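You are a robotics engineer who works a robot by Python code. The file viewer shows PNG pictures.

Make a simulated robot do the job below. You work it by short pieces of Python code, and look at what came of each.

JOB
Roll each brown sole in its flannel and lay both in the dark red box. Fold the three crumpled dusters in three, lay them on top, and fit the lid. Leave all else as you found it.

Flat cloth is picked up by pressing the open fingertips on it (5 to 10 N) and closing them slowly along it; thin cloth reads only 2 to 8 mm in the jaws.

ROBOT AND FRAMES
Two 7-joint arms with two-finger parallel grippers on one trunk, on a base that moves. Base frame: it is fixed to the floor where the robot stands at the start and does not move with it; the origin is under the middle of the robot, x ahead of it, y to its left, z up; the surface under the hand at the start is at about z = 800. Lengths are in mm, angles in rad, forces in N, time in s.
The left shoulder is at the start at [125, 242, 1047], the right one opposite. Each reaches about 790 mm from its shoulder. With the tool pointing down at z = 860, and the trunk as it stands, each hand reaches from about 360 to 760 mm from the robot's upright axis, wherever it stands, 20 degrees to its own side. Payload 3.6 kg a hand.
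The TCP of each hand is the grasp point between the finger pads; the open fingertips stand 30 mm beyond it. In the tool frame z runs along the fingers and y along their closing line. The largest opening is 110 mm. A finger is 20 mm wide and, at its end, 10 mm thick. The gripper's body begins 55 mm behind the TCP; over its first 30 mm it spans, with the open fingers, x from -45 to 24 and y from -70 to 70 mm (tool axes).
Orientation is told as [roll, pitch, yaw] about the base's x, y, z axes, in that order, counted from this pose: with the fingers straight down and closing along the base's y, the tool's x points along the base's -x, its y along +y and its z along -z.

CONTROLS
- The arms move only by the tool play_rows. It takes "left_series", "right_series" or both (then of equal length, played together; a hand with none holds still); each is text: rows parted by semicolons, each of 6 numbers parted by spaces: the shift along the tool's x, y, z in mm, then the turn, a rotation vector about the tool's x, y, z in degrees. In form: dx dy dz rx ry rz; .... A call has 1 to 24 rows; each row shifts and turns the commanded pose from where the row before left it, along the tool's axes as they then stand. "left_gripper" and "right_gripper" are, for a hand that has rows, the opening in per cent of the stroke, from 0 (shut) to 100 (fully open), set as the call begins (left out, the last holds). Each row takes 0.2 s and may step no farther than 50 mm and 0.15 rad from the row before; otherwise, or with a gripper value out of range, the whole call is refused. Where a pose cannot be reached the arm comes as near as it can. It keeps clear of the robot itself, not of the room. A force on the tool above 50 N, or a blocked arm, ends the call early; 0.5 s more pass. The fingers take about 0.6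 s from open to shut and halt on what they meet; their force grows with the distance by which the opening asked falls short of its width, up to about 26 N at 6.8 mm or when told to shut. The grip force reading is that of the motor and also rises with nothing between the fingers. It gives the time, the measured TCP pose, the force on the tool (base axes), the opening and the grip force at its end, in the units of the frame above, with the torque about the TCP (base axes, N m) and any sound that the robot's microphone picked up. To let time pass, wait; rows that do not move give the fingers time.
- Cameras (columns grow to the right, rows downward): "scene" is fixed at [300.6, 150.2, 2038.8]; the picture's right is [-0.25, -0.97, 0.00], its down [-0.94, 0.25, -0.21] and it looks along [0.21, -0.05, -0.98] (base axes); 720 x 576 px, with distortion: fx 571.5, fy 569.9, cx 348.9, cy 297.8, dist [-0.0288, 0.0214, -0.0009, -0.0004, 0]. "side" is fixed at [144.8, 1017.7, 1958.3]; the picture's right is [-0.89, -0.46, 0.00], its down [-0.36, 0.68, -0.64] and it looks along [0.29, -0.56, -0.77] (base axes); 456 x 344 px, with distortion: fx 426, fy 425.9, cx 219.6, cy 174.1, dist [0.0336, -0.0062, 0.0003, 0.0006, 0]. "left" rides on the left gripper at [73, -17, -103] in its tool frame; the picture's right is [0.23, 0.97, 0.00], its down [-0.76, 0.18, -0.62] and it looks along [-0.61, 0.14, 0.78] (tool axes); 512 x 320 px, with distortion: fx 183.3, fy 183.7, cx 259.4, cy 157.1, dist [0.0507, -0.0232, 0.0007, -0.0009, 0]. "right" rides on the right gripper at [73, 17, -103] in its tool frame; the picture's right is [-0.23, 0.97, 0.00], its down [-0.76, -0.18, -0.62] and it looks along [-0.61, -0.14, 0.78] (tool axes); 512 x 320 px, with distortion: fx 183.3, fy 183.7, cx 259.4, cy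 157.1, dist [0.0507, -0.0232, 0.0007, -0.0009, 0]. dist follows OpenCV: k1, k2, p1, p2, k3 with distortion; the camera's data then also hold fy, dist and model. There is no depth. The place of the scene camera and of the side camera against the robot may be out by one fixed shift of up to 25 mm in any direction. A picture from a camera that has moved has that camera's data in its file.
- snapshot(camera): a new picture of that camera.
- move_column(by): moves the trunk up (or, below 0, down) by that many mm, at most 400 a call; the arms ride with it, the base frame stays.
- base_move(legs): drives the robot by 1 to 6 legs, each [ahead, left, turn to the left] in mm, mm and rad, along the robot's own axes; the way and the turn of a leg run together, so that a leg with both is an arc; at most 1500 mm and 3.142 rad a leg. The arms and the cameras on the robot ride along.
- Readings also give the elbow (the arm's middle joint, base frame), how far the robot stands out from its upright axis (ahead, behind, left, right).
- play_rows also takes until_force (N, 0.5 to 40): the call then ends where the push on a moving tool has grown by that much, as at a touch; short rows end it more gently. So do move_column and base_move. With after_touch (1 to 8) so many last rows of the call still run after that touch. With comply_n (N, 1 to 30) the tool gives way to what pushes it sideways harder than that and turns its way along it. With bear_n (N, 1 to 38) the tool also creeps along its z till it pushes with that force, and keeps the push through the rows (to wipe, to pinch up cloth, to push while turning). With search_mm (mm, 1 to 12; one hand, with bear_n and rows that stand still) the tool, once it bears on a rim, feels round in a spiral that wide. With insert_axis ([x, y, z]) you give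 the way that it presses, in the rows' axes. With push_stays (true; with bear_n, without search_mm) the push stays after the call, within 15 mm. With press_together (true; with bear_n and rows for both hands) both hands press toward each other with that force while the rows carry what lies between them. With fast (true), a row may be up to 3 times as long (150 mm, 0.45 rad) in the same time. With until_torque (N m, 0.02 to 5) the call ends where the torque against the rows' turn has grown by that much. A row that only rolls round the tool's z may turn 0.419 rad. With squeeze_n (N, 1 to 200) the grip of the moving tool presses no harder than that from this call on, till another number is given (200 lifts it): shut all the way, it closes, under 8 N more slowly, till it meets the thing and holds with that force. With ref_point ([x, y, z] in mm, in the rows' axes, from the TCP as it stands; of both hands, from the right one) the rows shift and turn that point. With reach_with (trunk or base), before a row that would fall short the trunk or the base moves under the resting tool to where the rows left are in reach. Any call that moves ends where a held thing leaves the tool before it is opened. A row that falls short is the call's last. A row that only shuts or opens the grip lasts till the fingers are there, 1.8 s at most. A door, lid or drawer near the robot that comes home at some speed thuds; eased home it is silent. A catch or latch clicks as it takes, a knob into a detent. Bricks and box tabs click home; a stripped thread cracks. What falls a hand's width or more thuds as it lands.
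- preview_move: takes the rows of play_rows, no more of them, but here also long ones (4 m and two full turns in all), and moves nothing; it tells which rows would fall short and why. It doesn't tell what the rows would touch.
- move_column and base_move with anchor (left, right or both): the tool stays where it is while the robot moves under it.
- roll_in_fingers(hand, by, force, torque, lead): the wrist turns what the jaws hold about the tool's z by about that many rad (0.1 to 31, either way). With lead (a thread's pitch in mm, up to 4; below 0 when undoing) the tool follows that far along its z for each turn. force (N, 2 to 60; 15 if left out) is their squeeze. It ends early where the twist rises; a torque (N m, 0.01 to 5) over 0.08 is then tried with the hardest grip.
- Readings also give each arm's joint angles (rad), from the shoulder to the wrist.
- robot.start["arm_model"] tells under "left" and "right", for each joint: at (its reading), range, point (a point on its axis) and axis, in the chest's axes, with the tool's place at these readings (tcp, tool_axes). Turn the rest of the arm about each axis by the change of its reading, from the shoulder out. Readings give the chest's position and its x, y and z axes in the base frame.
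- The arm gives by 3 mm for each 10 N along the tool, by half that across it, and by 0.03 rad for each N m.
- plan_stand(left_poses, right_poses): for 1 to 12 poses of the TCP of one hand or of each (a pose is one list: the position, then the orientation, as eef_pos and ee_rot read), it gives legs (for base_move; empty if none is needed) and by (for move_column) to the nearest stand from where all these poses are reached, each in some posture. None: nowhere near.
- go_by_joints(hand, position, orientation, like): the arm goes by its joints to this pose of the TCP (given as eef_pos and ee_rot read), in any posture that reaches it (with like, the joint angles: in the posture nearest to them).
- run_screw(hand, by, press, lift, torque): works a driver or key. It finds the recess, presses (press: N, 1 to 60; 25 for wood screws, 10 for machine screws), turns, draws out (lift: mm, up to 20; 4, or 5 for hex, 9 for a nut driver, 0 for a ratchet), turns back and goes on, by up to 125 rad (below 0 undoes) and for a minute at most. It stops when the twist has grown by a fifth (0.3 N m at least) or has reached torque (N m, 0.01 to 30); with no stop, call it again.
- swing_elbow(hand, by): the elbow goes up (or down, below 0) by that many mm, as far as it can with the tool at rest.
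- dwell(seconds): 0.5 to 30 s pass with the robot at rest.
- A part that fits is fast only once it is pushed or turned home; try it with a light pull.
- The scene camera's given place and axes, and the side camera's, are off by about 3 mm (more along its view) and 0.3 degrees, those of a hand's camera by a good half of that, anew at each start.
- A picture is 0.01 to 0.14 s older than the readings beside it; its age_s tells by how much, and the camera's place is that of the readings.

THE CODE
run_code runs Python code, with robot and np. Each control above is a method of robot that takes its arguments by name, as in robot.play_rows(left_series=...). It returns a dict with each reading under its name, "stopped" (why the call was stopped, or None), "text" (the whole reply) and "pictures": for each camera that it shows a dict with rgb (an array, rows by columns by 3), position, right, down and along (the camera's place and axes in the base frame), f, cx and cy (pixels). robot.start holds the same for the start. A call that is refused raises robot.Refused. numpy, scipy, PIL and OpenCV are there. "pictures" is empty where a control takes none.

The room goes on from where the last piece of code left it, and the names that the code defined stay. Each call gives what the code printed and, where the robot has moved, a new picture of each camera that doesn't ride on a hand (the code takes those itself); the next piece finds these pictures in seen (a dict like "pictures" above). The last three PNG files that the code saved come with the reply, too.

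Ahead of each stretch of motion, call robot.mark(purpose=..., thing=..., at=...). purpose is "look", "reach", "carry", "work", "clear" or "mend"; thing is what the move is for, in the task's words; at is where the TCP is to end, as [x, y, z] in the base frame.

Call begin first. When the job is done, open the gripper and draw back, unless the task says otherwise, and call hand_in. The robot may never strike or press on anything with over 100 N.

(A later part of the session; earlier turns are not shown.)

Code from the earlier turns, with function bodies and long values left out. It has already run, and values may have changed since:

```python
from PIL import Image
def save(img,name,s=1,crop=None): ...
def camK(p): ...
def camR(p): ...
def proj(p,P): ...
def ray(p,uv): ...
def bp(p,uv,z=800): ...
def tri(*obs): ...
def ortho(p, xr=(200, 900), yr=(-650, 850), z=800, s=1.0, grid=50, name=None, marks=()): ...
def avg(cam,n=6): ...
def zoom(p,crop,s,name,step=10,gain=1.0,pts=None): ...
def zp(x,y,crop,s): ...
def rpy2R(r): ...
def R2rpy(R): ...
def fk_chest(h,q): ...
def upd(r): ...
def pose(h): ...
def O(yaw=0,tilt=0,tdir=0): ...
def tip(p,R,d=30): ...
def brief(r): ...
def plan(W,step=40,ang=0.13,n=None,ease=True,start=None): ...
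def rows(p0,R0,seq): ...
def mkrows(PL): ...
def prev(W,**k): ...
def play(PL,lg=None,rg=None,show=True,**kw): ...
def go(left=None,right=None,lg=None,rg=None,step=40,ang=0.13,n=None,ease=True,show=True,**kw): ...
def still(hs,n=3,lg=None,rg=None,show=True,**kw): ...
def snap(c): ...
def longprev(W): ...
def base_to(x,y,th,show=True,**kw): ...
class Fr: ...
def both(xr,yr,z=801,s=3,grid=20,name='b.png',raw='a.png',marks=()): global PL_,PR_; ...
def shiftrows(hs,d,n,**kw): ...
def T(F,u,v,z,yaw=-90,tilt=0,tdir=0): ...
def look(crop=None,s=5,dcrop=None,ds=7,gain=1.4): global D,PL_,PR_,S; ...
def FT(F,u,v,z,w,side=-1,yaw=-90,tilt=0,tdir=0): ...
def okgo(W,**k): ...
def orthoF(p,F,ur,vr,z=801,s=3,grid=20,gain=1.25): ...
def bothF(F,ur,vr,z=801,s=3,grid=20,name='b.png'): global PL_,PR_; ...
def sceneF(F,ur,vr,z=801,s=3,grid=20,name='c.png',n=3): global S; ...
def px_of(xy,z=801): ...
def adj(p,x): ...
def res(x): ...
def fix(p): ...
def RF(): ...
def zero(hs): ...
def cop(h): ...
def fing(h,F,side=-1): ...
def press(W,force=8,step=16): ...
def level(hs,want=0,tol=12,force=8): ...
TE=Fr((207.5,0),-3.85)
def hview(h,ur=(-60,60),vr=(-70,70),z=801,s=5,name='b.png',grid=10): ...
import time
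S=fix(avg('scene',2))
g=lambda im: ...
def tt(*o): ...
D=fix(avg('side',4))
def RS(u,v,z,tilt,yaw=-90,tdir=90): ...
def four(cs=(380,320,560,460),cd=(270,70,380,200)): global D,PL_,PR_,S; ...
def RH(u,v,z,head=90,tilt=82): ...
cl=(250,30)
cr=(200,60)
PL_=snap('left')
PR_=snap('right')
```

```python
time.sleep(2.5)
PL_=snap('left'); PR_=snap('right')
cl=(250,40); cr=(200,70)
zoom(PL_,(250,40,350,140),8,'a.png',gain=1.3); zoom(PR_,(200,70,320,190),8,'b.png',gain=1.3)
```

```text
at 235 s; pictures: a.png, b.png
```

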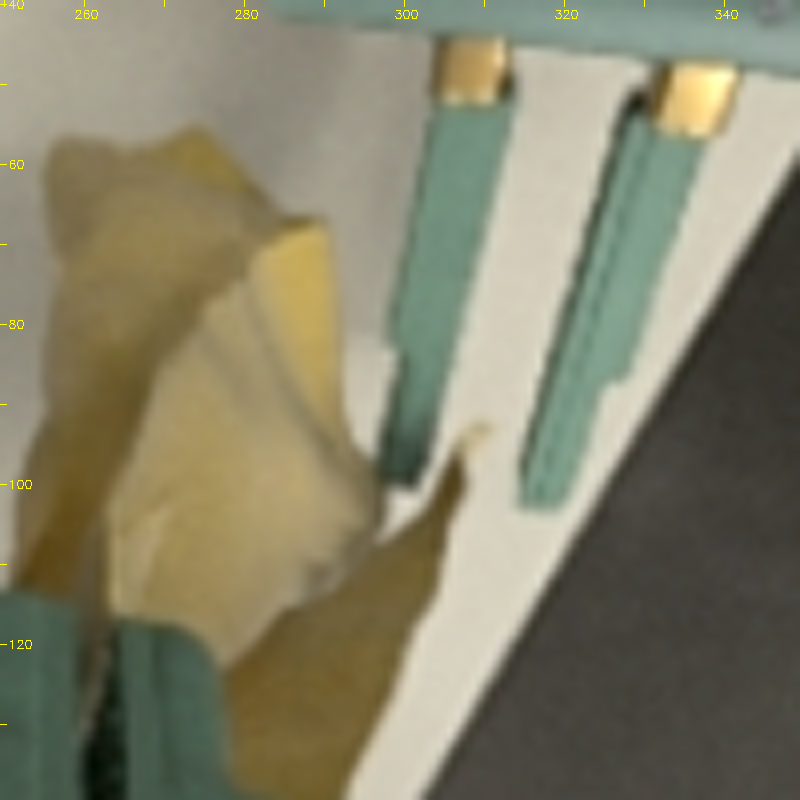

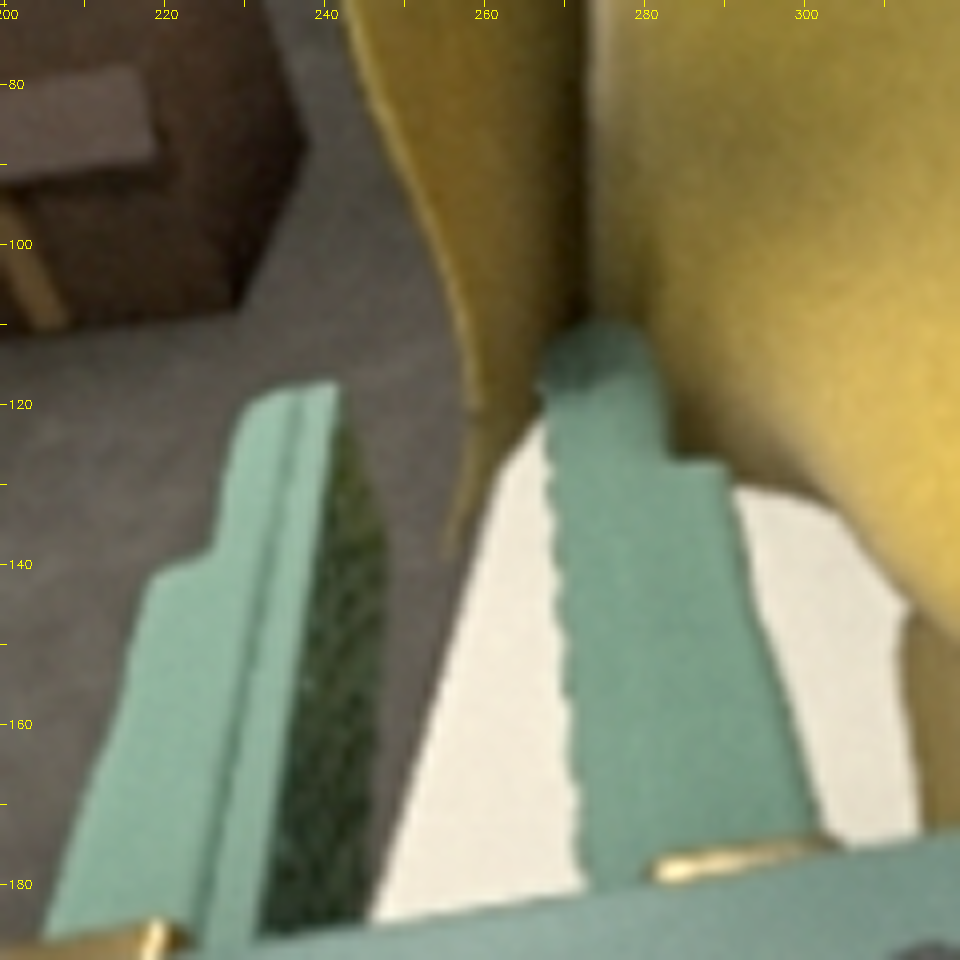

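```python
X,e=tri((PL_,zp(490,423,cl,8)),(PR_,zp(447,555,cr,8))); p,R=pose('right'); print(R.T@(X-p),e)
d=R.T@(X-p)
tgt=p+R@np.array([d[0]+6,-2.5,24])
okgo({'right':[(tgt,R)]},step=10)
time.sleep(1)
PL_=snap('left'); PR_=snap('right')
cl=(250,60)
zoom(PL_,(250,60,350,160),8,'a.png',gain=1.3); zoom(PR_,(200,70,320,190),8,'b.png',gain=1.3)
```

```text
[-1.96077244 -2.8098396  17.61022921] [1.1, 1.1]
4 rows: every row is in reach
t=236.6 stopped=None
 l p=[308.9, -27.2, 1149.0] rpy=[-13.0, 1.0, 91.1] F=[0.3, 0.0, -0.1] w=2.5 g=4.2 q=[2.3, 0.29, -1.28, 1.19, 2.68, -2.59, -2.62]
 r p=[262.7, -9.1, 922.7] rpy=[0.6, 82.0, -80.3] F=[0.8, 0.5, -1.4] w=18.5 g=0.0 q=[1.47, 0.25, -1.27, 1.34, -0.95, 0.96, -1.57]
at 238 s; pictures: scene, side, a.png, b.png
```

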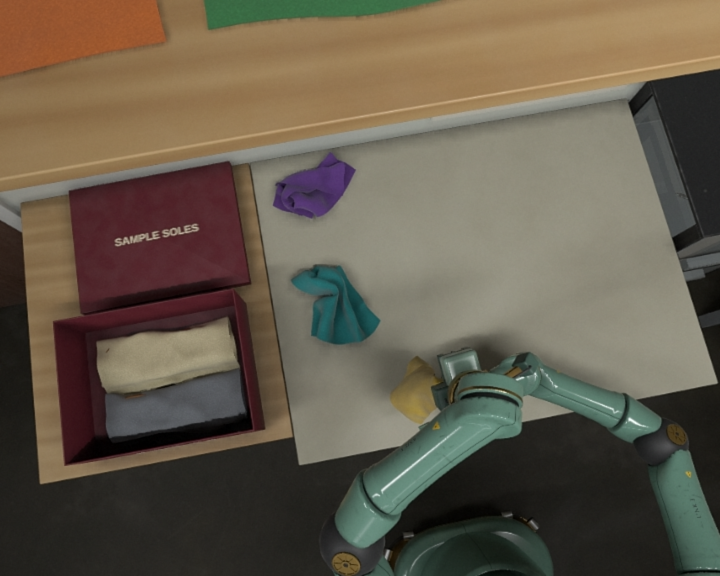

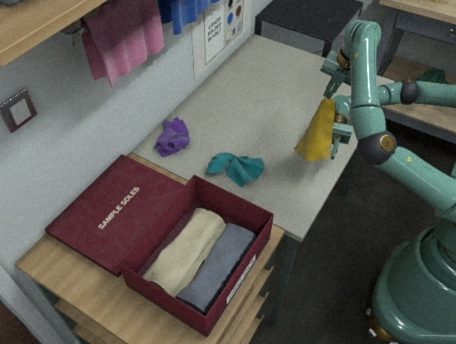

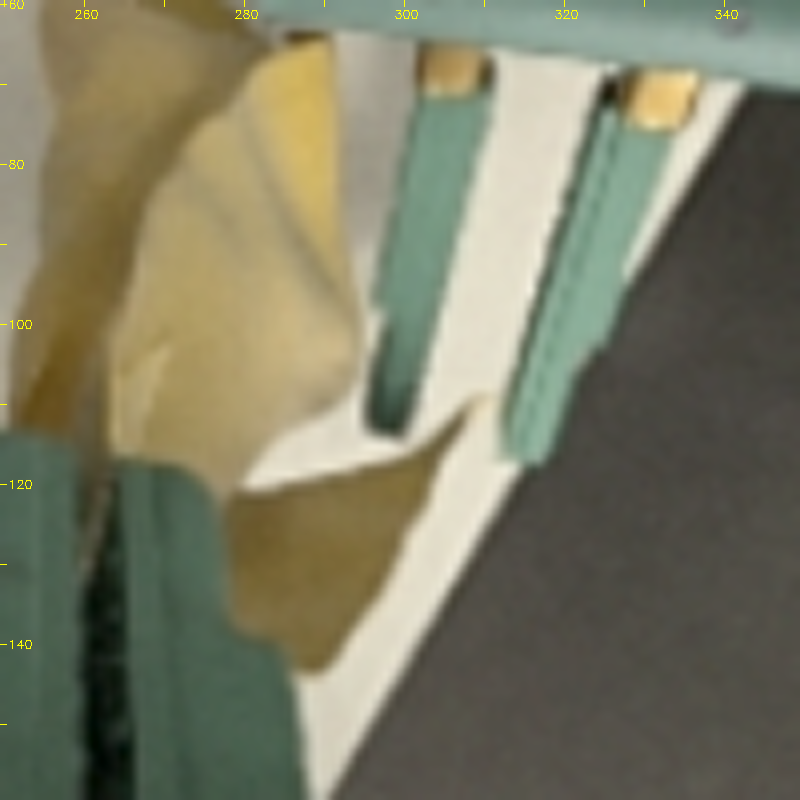

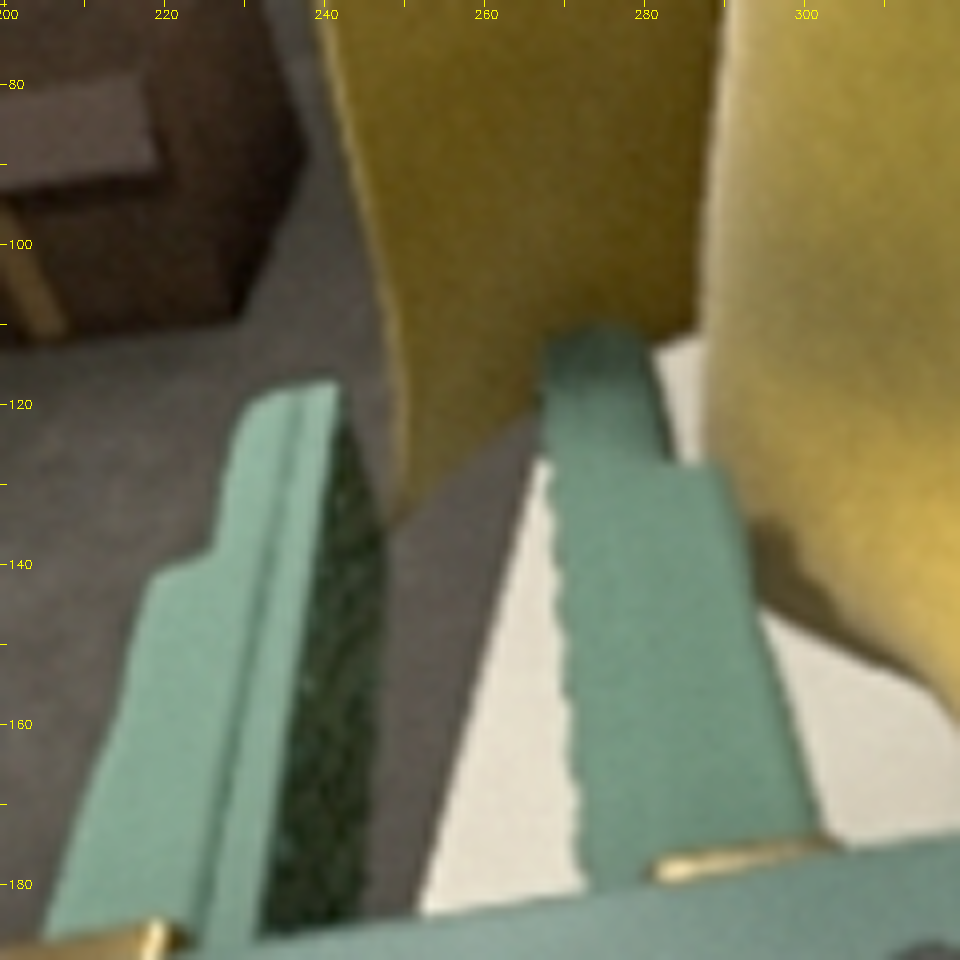

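```python
X,e=tri((PL_,zp(488,398,cl,8)),(PR_,zp(392,528,cr,8))); p,R=pose('right'); d=R.T@(X-p); print(d,e)
robot.mark(purpose='work',thing='pinch yellow duster, second corner',at=[float(v) for v in p])
play({'right':[(p+R@np.array([0,5,1.]),R),(p+R@np.array([0,8,2.]),R),(p+R@np.array([0,8,2.]),R),(p+R@np.array([0,8,2.]),R)]},rg=0,squeeze_n=200)
PL_=snap('left'); PR_=snap('right')
zoom(PL_,(250,60,350,160),8,'a.png',gain=1.3); zoom(PR_,(200,70,320,190),8,'b.png',gain=1.3)
```

```text
[ 0.56952853 -7.54499064 21.19690434] [1.6, 1.6]
t=238.9 stopped=None
 l p=[308.8, -27.2, 1149.1] rpy=[-13.0, 1.0, 91.2] F=[0.3, -0.1, -0.1] w=2.5 g=3.9 q=[2.3, 0.29, -1.28, 1.19, 2.68, -2.59, -2.62]
 r p=[270.5, -6.0, 922.4] rpy=[0.5, 82.0, -80.4] F=[0.8, 0.7, -1.5] w=1.8 g=9.6 q=[1.47, 0.22, -1.27, 1.29, -0.95, 0.98, -1.6]
at 239 s; pictures: scene, side, a.png, b.png
```

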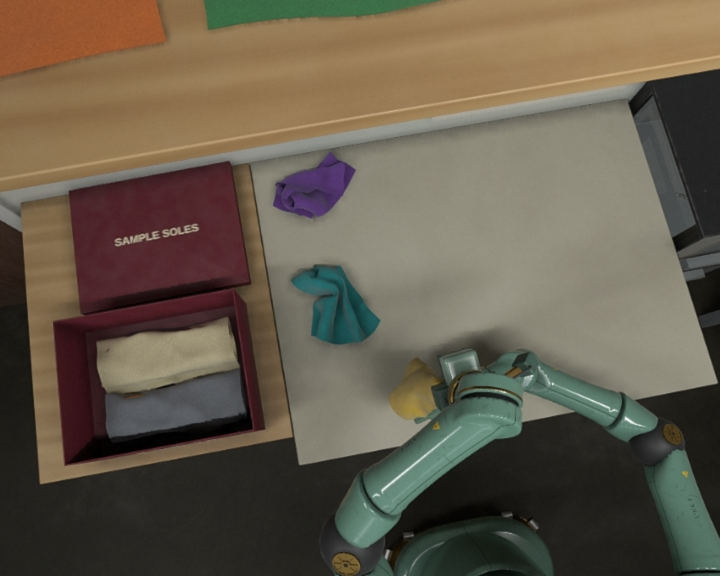

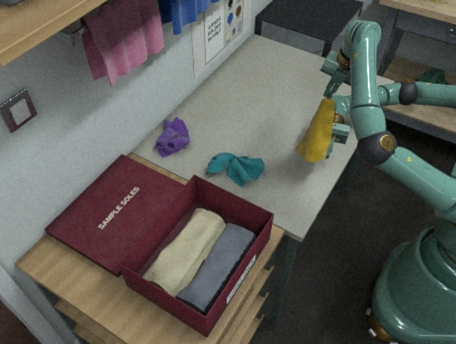

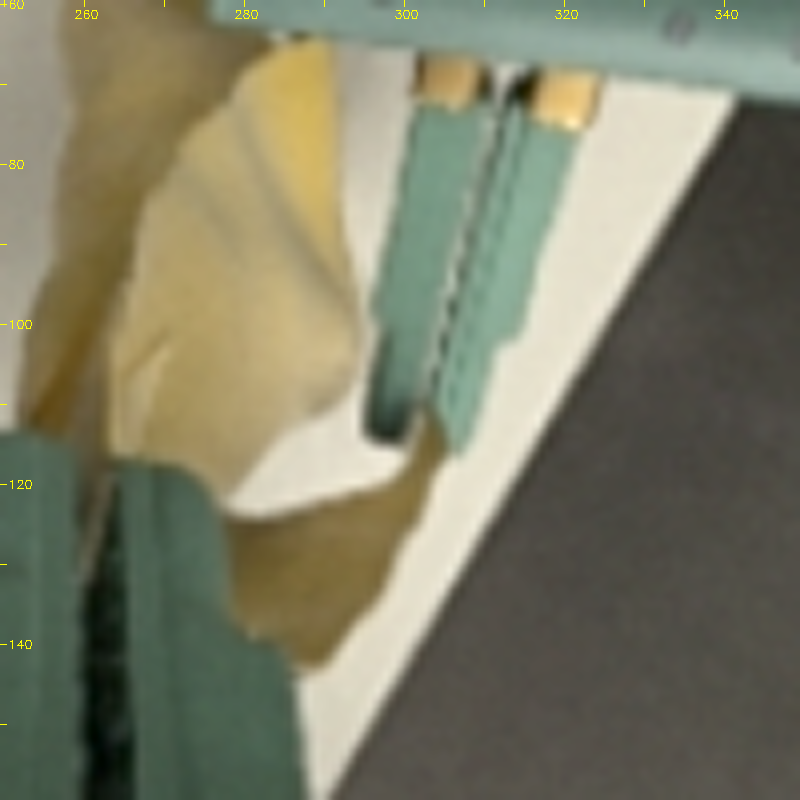

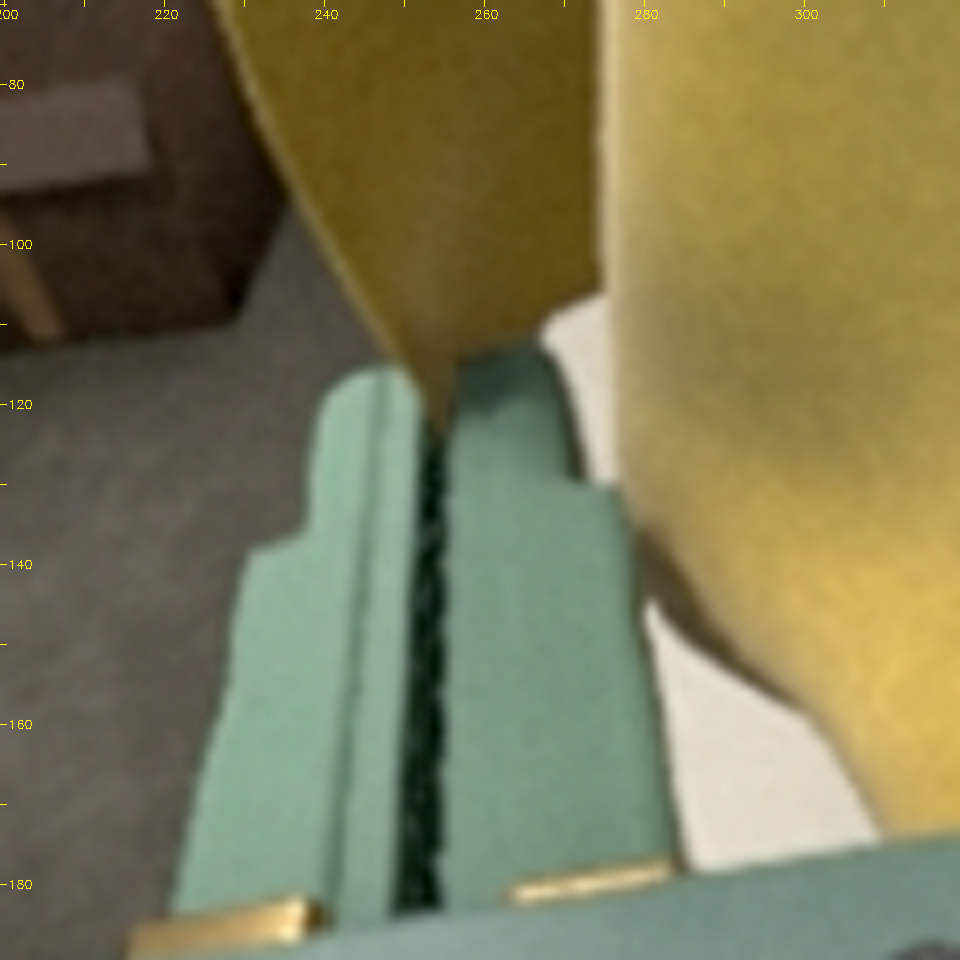

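```python
def RT(u,v,z,head=90,tilt=82):
    return T(TE,u,v,z,yaw=head-180,tilt=tilt,tdir=head)
W={'left':[T(TE,95,-20,1105,yaw=-220,tilt=10),T(TE,60,-20,1070,yaw=-155,tilt=5),T(TE,20,-20,1030,yaw=-90)],
   'right':[RT(35,-50,930,100,65),RT(25,-150,980,95,35),RT(20,-218,1057,90,0)]}
PLn=plan(W,step=32,ang=0.12)
print([int(np.linalg.norm((a[0]+a[1][:,2]*18)-(b[0]+b[1][:,2]*21))) for a,b in zip(PLn['left'],PLn['right'])])
robot.mark(purpose='work',thing='spread yellow duster between the hands',at=[float(v) for v in W['right'][-1][0]])
okgo(W,step=32,ang=0.135)
time.sleep(2.5)
four()
```

```text
[218, 214, 211, 207, 203, 199, 195, 192, 188, 184, 180, 177, 174, 171, 169, 168, 168, 168, 169, 171, 174, 177, 181, 185, 191, 196, 199]
24 rows: every row is in reach
t=244.7 stopped=None
 l p=[226.1, -21.3, 1060.6] rpy=[0.0, 0.0, -94.0] F=[0.5, -0.2, -0.2] w=2.5 g=4.1 q=[2.61, 0.43, -1.93, 1.62, 2.83, -1.87, 0.09]
 r p=[212.0, -217.6, 1087.8] rpy=[0.1, -0.1, -93.7] F=[0.2, 0.5, -0.4] w=1.8 g=9.4 q=[2.64, 0.37, -1.9, 1.54, -1.5, 1.95, -1.16]
at 248 s; pictures: scene, side, a.png, b.png, c.png
```

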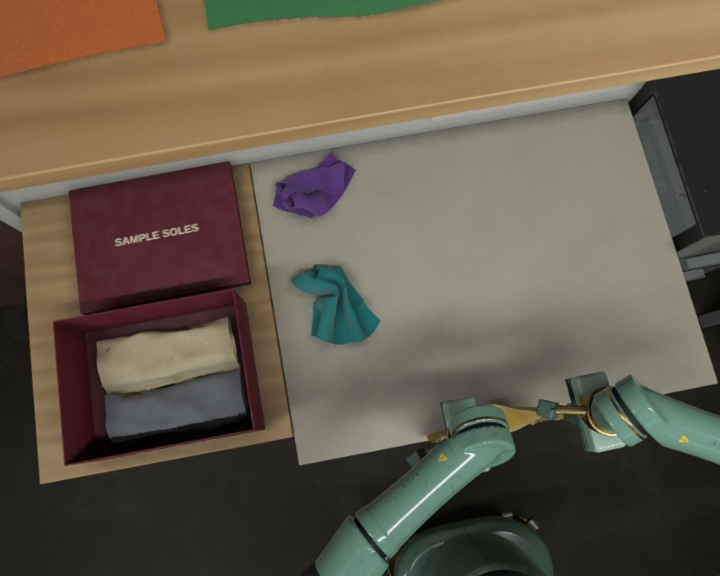

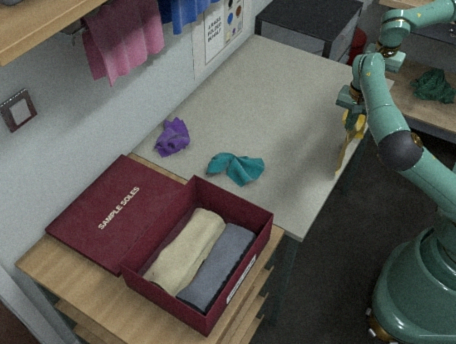

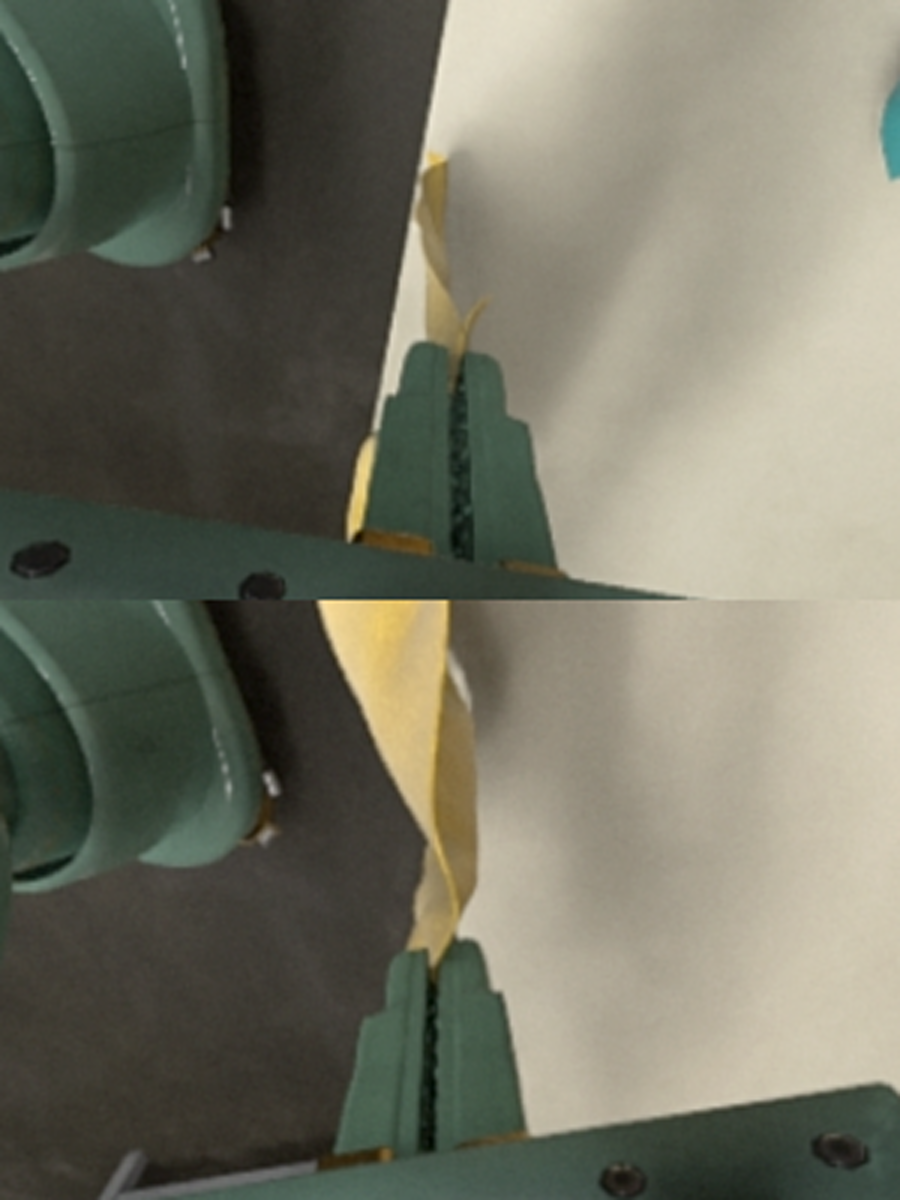

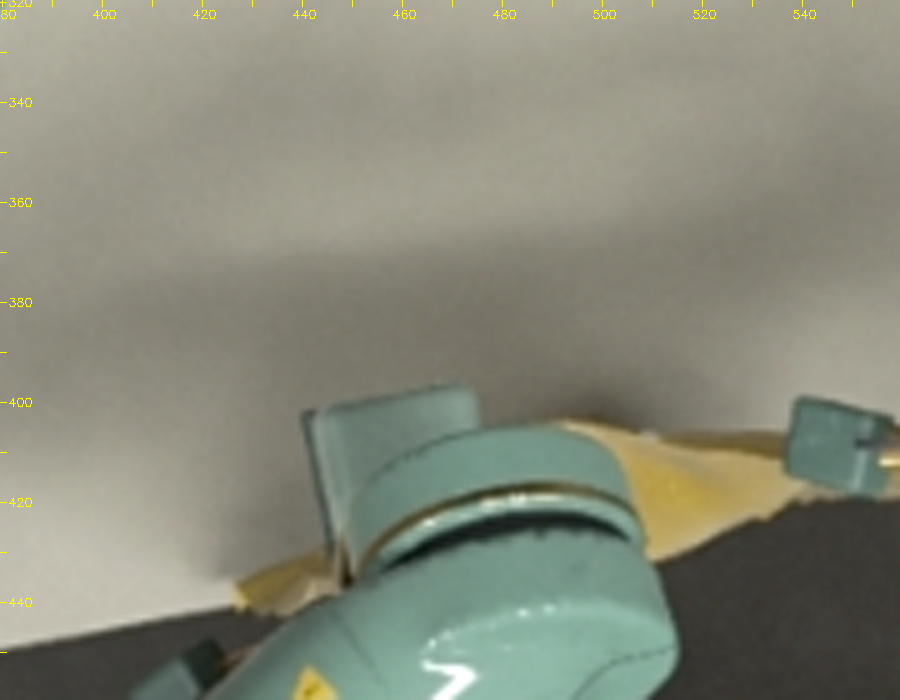

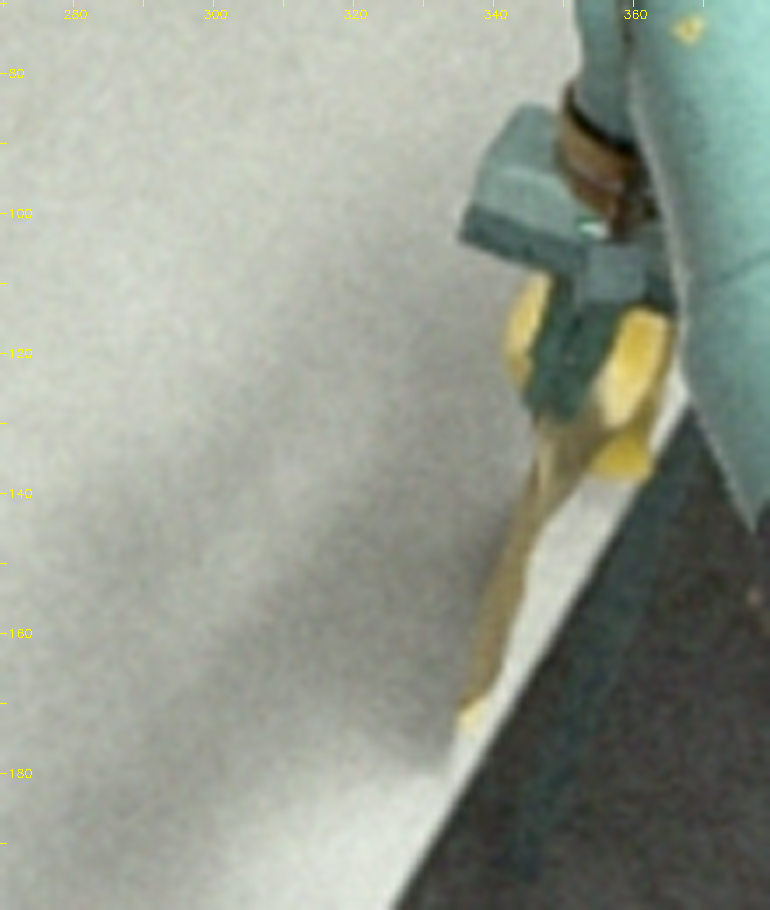

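```python
cl=(110,0); cs=(380,320); cd=(270,70)
print('E',tt((PL_,zp(429,153,cl,3)),(D,zp(458,735,cd,7)),(S,zp(235,600,cs,5))))
print('G',tt((PR_,zp(410,350,cl,3)),(D,zp(652,476,cd,7))),tt((PR_,zp(416,305,cl,3)),(D,zp(652,476,cd,7))))
print('C',tt((PL_,zp(488,299,cl,3)),(D,zp(540,430,cd,7))))
zoom(S,(400,370,620,470),4.5,'b.png',gain=1.2)
zoom(PR_,(190,0,310,140),6,'a.png',gain=1.0)
```

```text
E (array([4.900e+00, 7.000e-01, 8.323e+02]), [1.2, 0.5, 1.6])
G (array([ -24.8, -337.1,  740.1]), [23.9, 23.9]) (array([ -17.3, -298.6,  764.6]), [10.3, 10.3])
C (array([  15.2,   11.9, 1048.5]), [5.1, 5.1])
at 248 s; pictures: b.png, a.png
```

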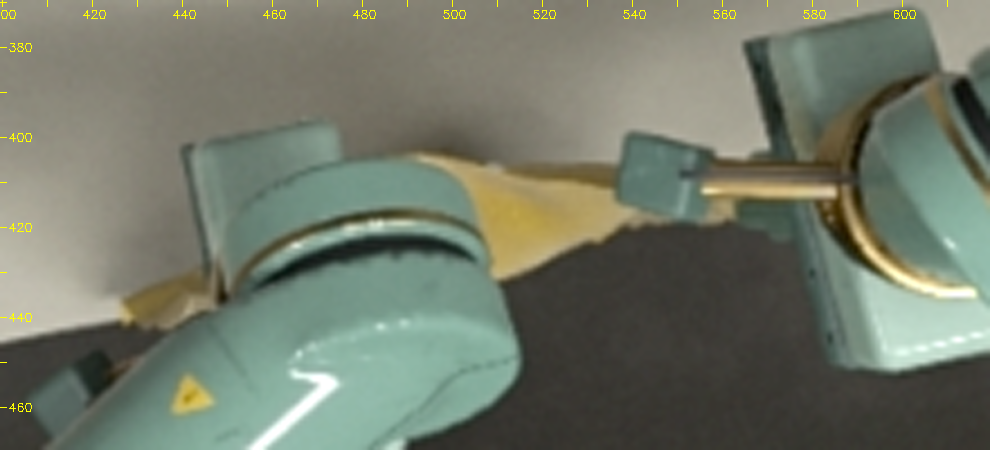

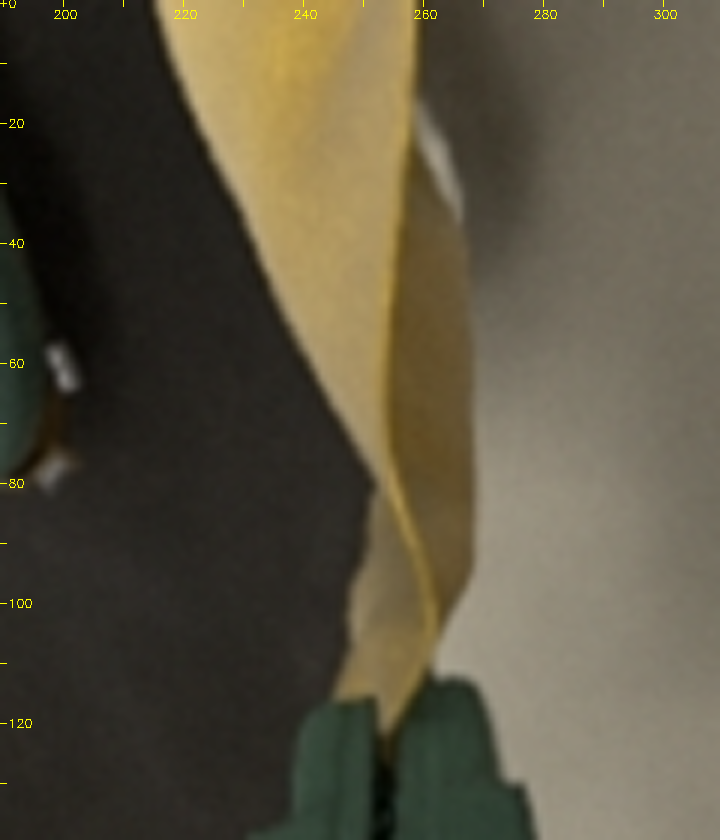

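```python
VL,VR=-15,-224
def pair(pl,pr,tl=0,tr=0):
    return T(TE,pl[0],VL,pl[1],tilt=abs(tl),tdir=0 if tl>=0 else 180),T(TE,pr[0],VR,pr[1],tilt=abs(tr),tdir=0 if tr>=0 else 180)
def mk(L): 
    z=[pair(*a) for a in L]; return {'left':[a for a,b in z],'right':[b for a,b in z]}
W1=mk([((-35,1020),(-35,1047)),((-48,985),(-48,1012)),((-30,945),(-28,972)),((20,925),(26,951)),((90,880),(110,898)),((172,818),(199,822))])
prev(W1,step=22)
```

```text
20 rows: every row is in reach
at 249 s; pictures: scene, side
```

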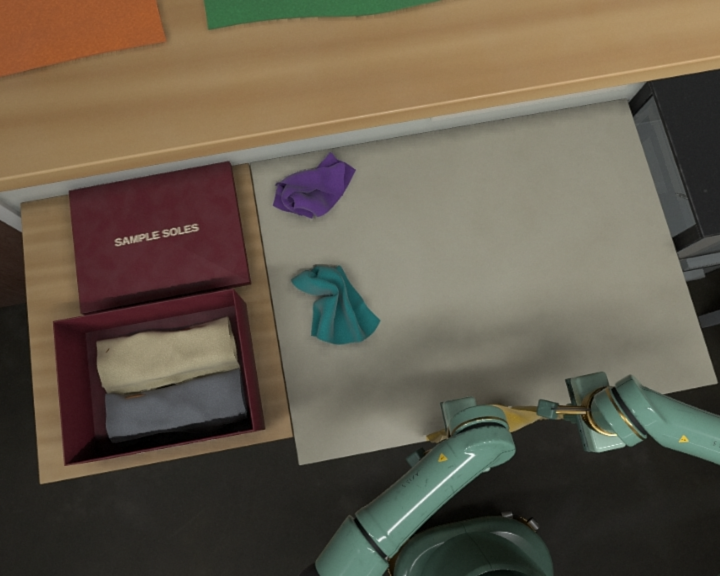

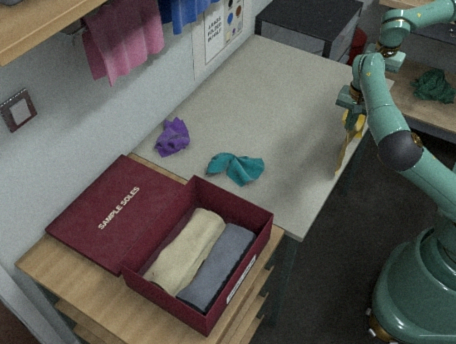

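```python
W1=mk([((-35,1020),(-35,1047)),((-48,985),(-48,1012)),((-30,945),(-28,972)),((20,925),(26,951)),((90,880),(110,898)),((165,820),(192,824))])
robot.mark(purpose='work',thing='lay yellow duster flat',at=[float(v) for v in W1['left'][-1][0]])
okgo(W1,step=20)
def three(ur=(-80,260),vr=(-300,80),cd=(280,100,400,200)):
    global PL_,PR_,D
    sceneF(TE,ur,vr,801,2.6,20,'b.png',n=2)
    PL_=snap('left'); PR_=snap('right'); D=fix(avg('side',2))
    save(np.vstack([g(PL_['rgb'][:220,:400]),g(PR_['rgb'][:220,:400])]),'a.png',2.5)
    zoom(D,cd,8,'c.png',gain=1.3)
three()
```

```text
22 rows: every row is in reach
t=253.7 stopped=None
 l p=[370.7, -26.6, 849.2] rpy=[-0.1, 0.1, -93.8] F=[0.3, -0.1, 0.1] w=2.5 g=4.0 q=[2.01, 0.25, -1.89, 1.07, 2.34, -1.67, -0.28]
 r p=[384.0, -236.6, 853.9] rpy=[0.2, -0.3, -93.9] F=[0.1, 0.6, -0.1] w=1.8 g=9.7 q=[2.04, 0.08, -2.06, 0.8, -1.6, 1.64, -1.44]
at 255 s; pictures: scene, side, b.png, a.png, c.png
```

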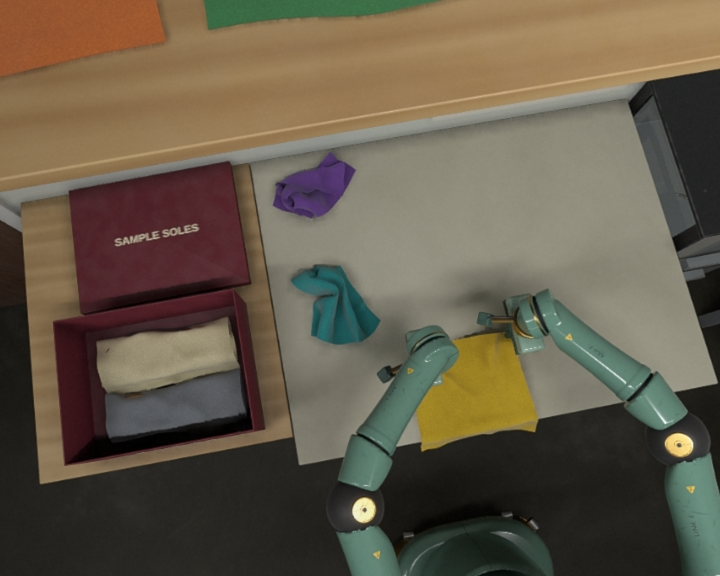

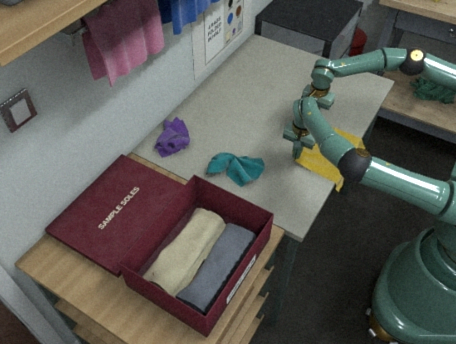

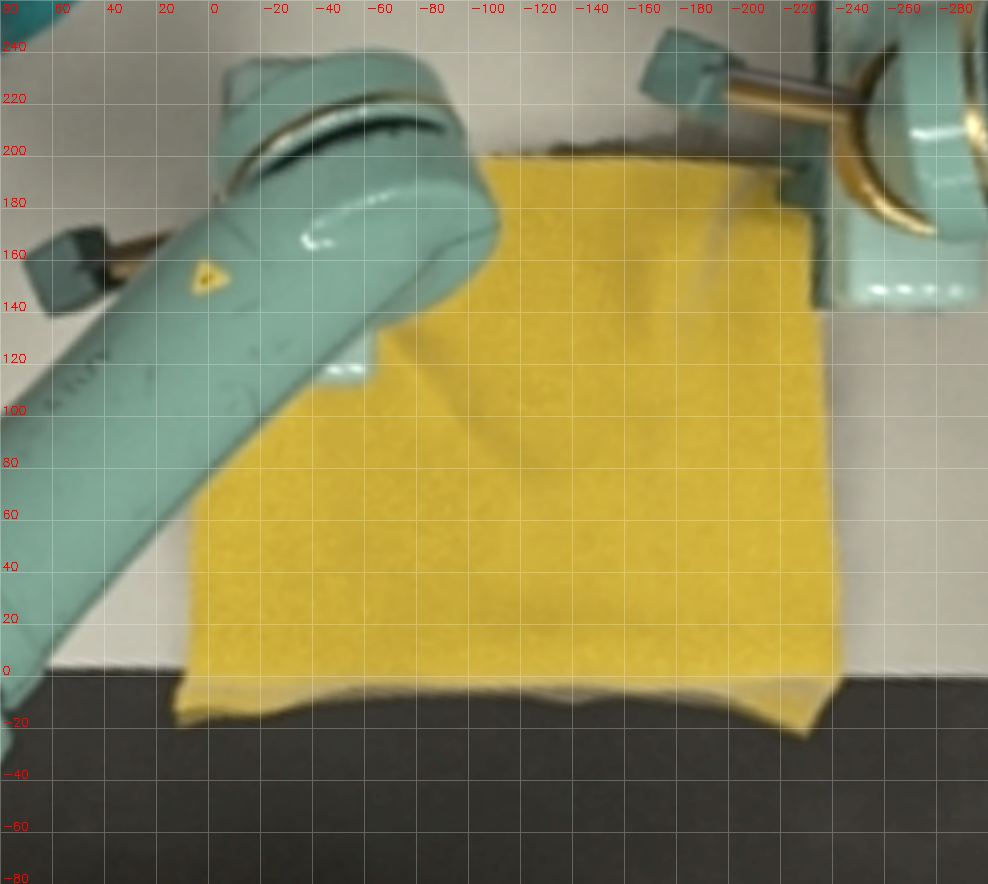

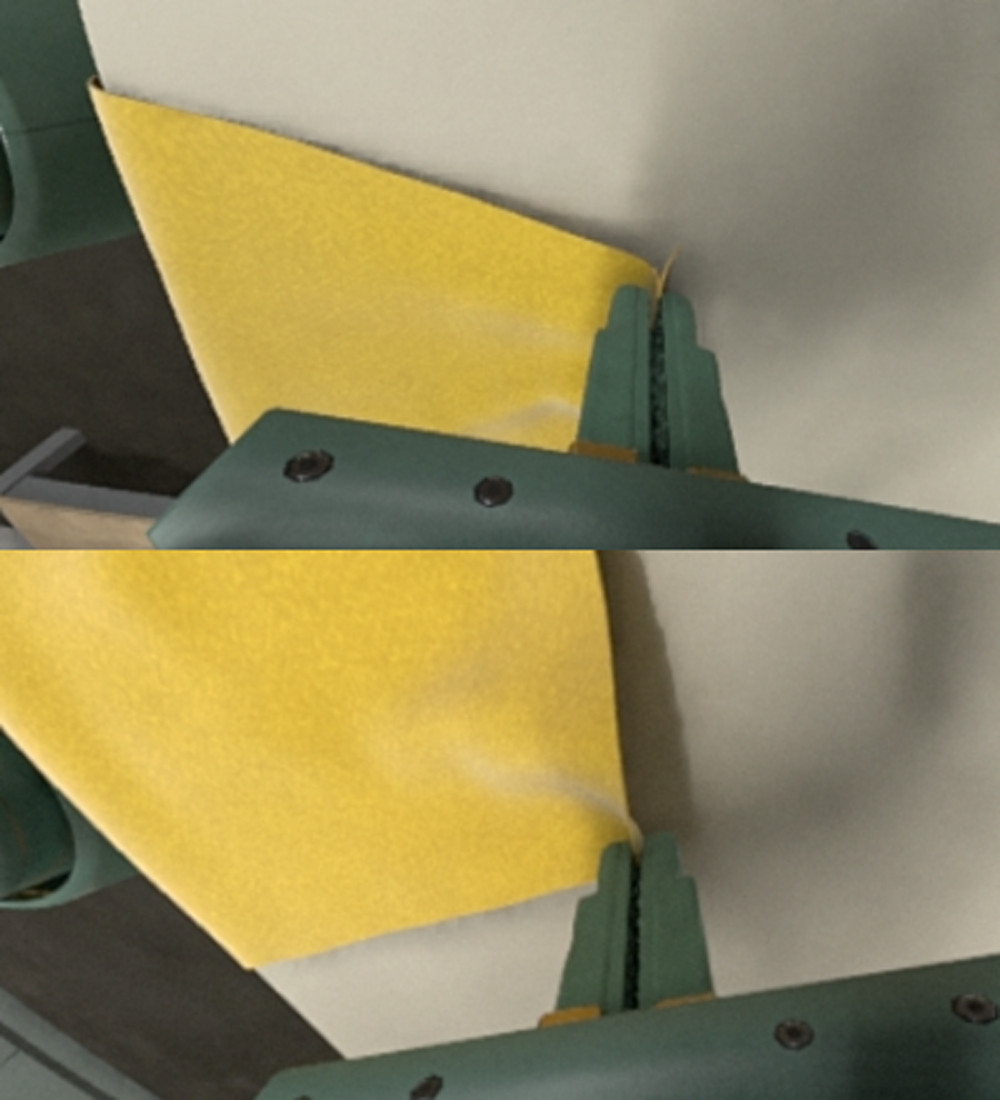

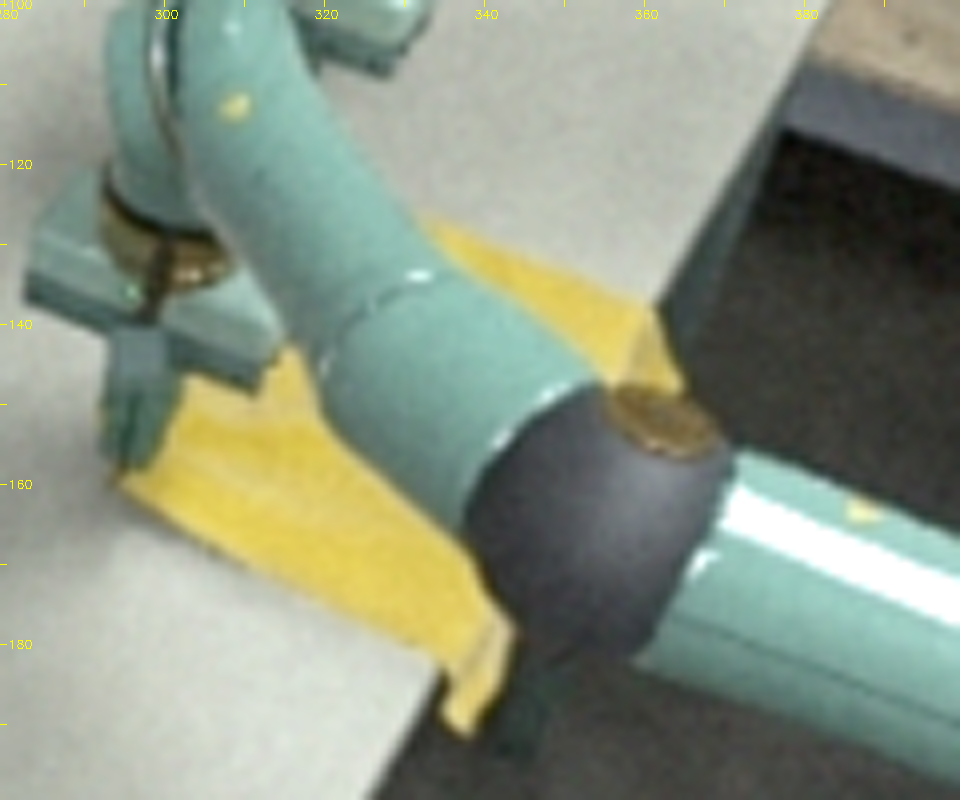

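```python
cd=(280,100)
sp=lambda u,v: proj(S,TE(u,v,801))
print('E',tt((S,sp(-19.5,12)),(D,zp(468,738,cd,8))))
print('E knee',tt((S,sp(-11,13.5)),(D,zp(443,712,cd,8))))
print('G',tt((S,sp(-24,-230)),(D,zp(692,398,cd,8))))
Image.fromarray(orthoF(PL_,TE,(-40,220),(-80,60),801,4,20)).save('a.png')
Image.fromarray(orthoF(PR_,TE,(-40,240),(-280,-140),801,4,20)).save('b.png')
```

```text
E (array([-23.6,   7.2, 762. ]), [1.4, 1.4])
E knee (array([-12.3,  10.8, 776.4]), [0.4, 0.4])
G (array([ -33.6, -245.6,  755.7]), [6.3, 6.3])
at 255 s; pictures: a.png, b.png
```

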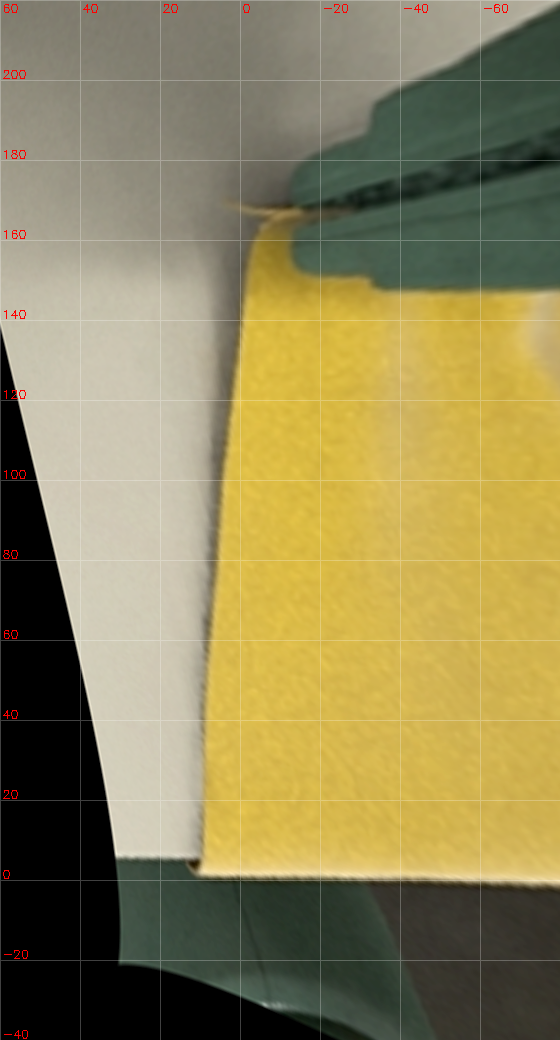

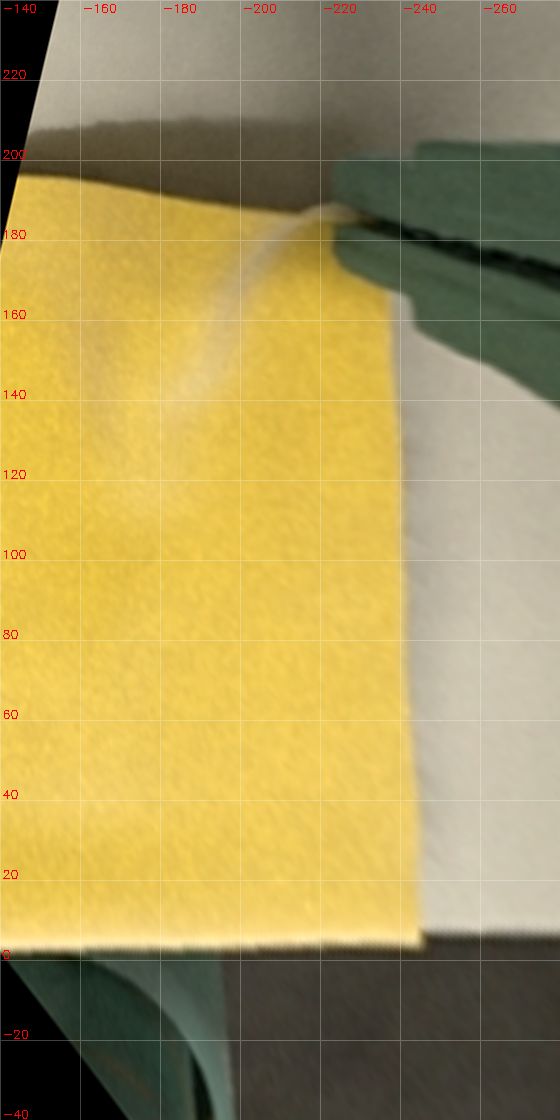

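```python
W1=mk([((191,822),(218,825))])
okgo(W1,step=14)
three()
```

```text
3 rows: every row is in reach
t=256.2 stopped=None
 l p=[396.6, -26.9, 851.6] rpy=[-0.2, 0.1, -93.8] F=[0.3, -0.1, 0.2] w=2.5 g=4.1 q=[1.97, 0.16, -1.86, 0.85, 2.36, -1.73, -0.38]
 r p=[410.2, -238.7, 855.3] rpy=[-0.1, 0.3, -93.9] F=[0.0, 0.5, 0.1] w=1.8 g=10.1 q=[1.95, -0.1, -2.09, 0.35, -1.59, 1.78, -1.73]
at 257 s; pictures: scene, side, b.png, a.png, c.png
```

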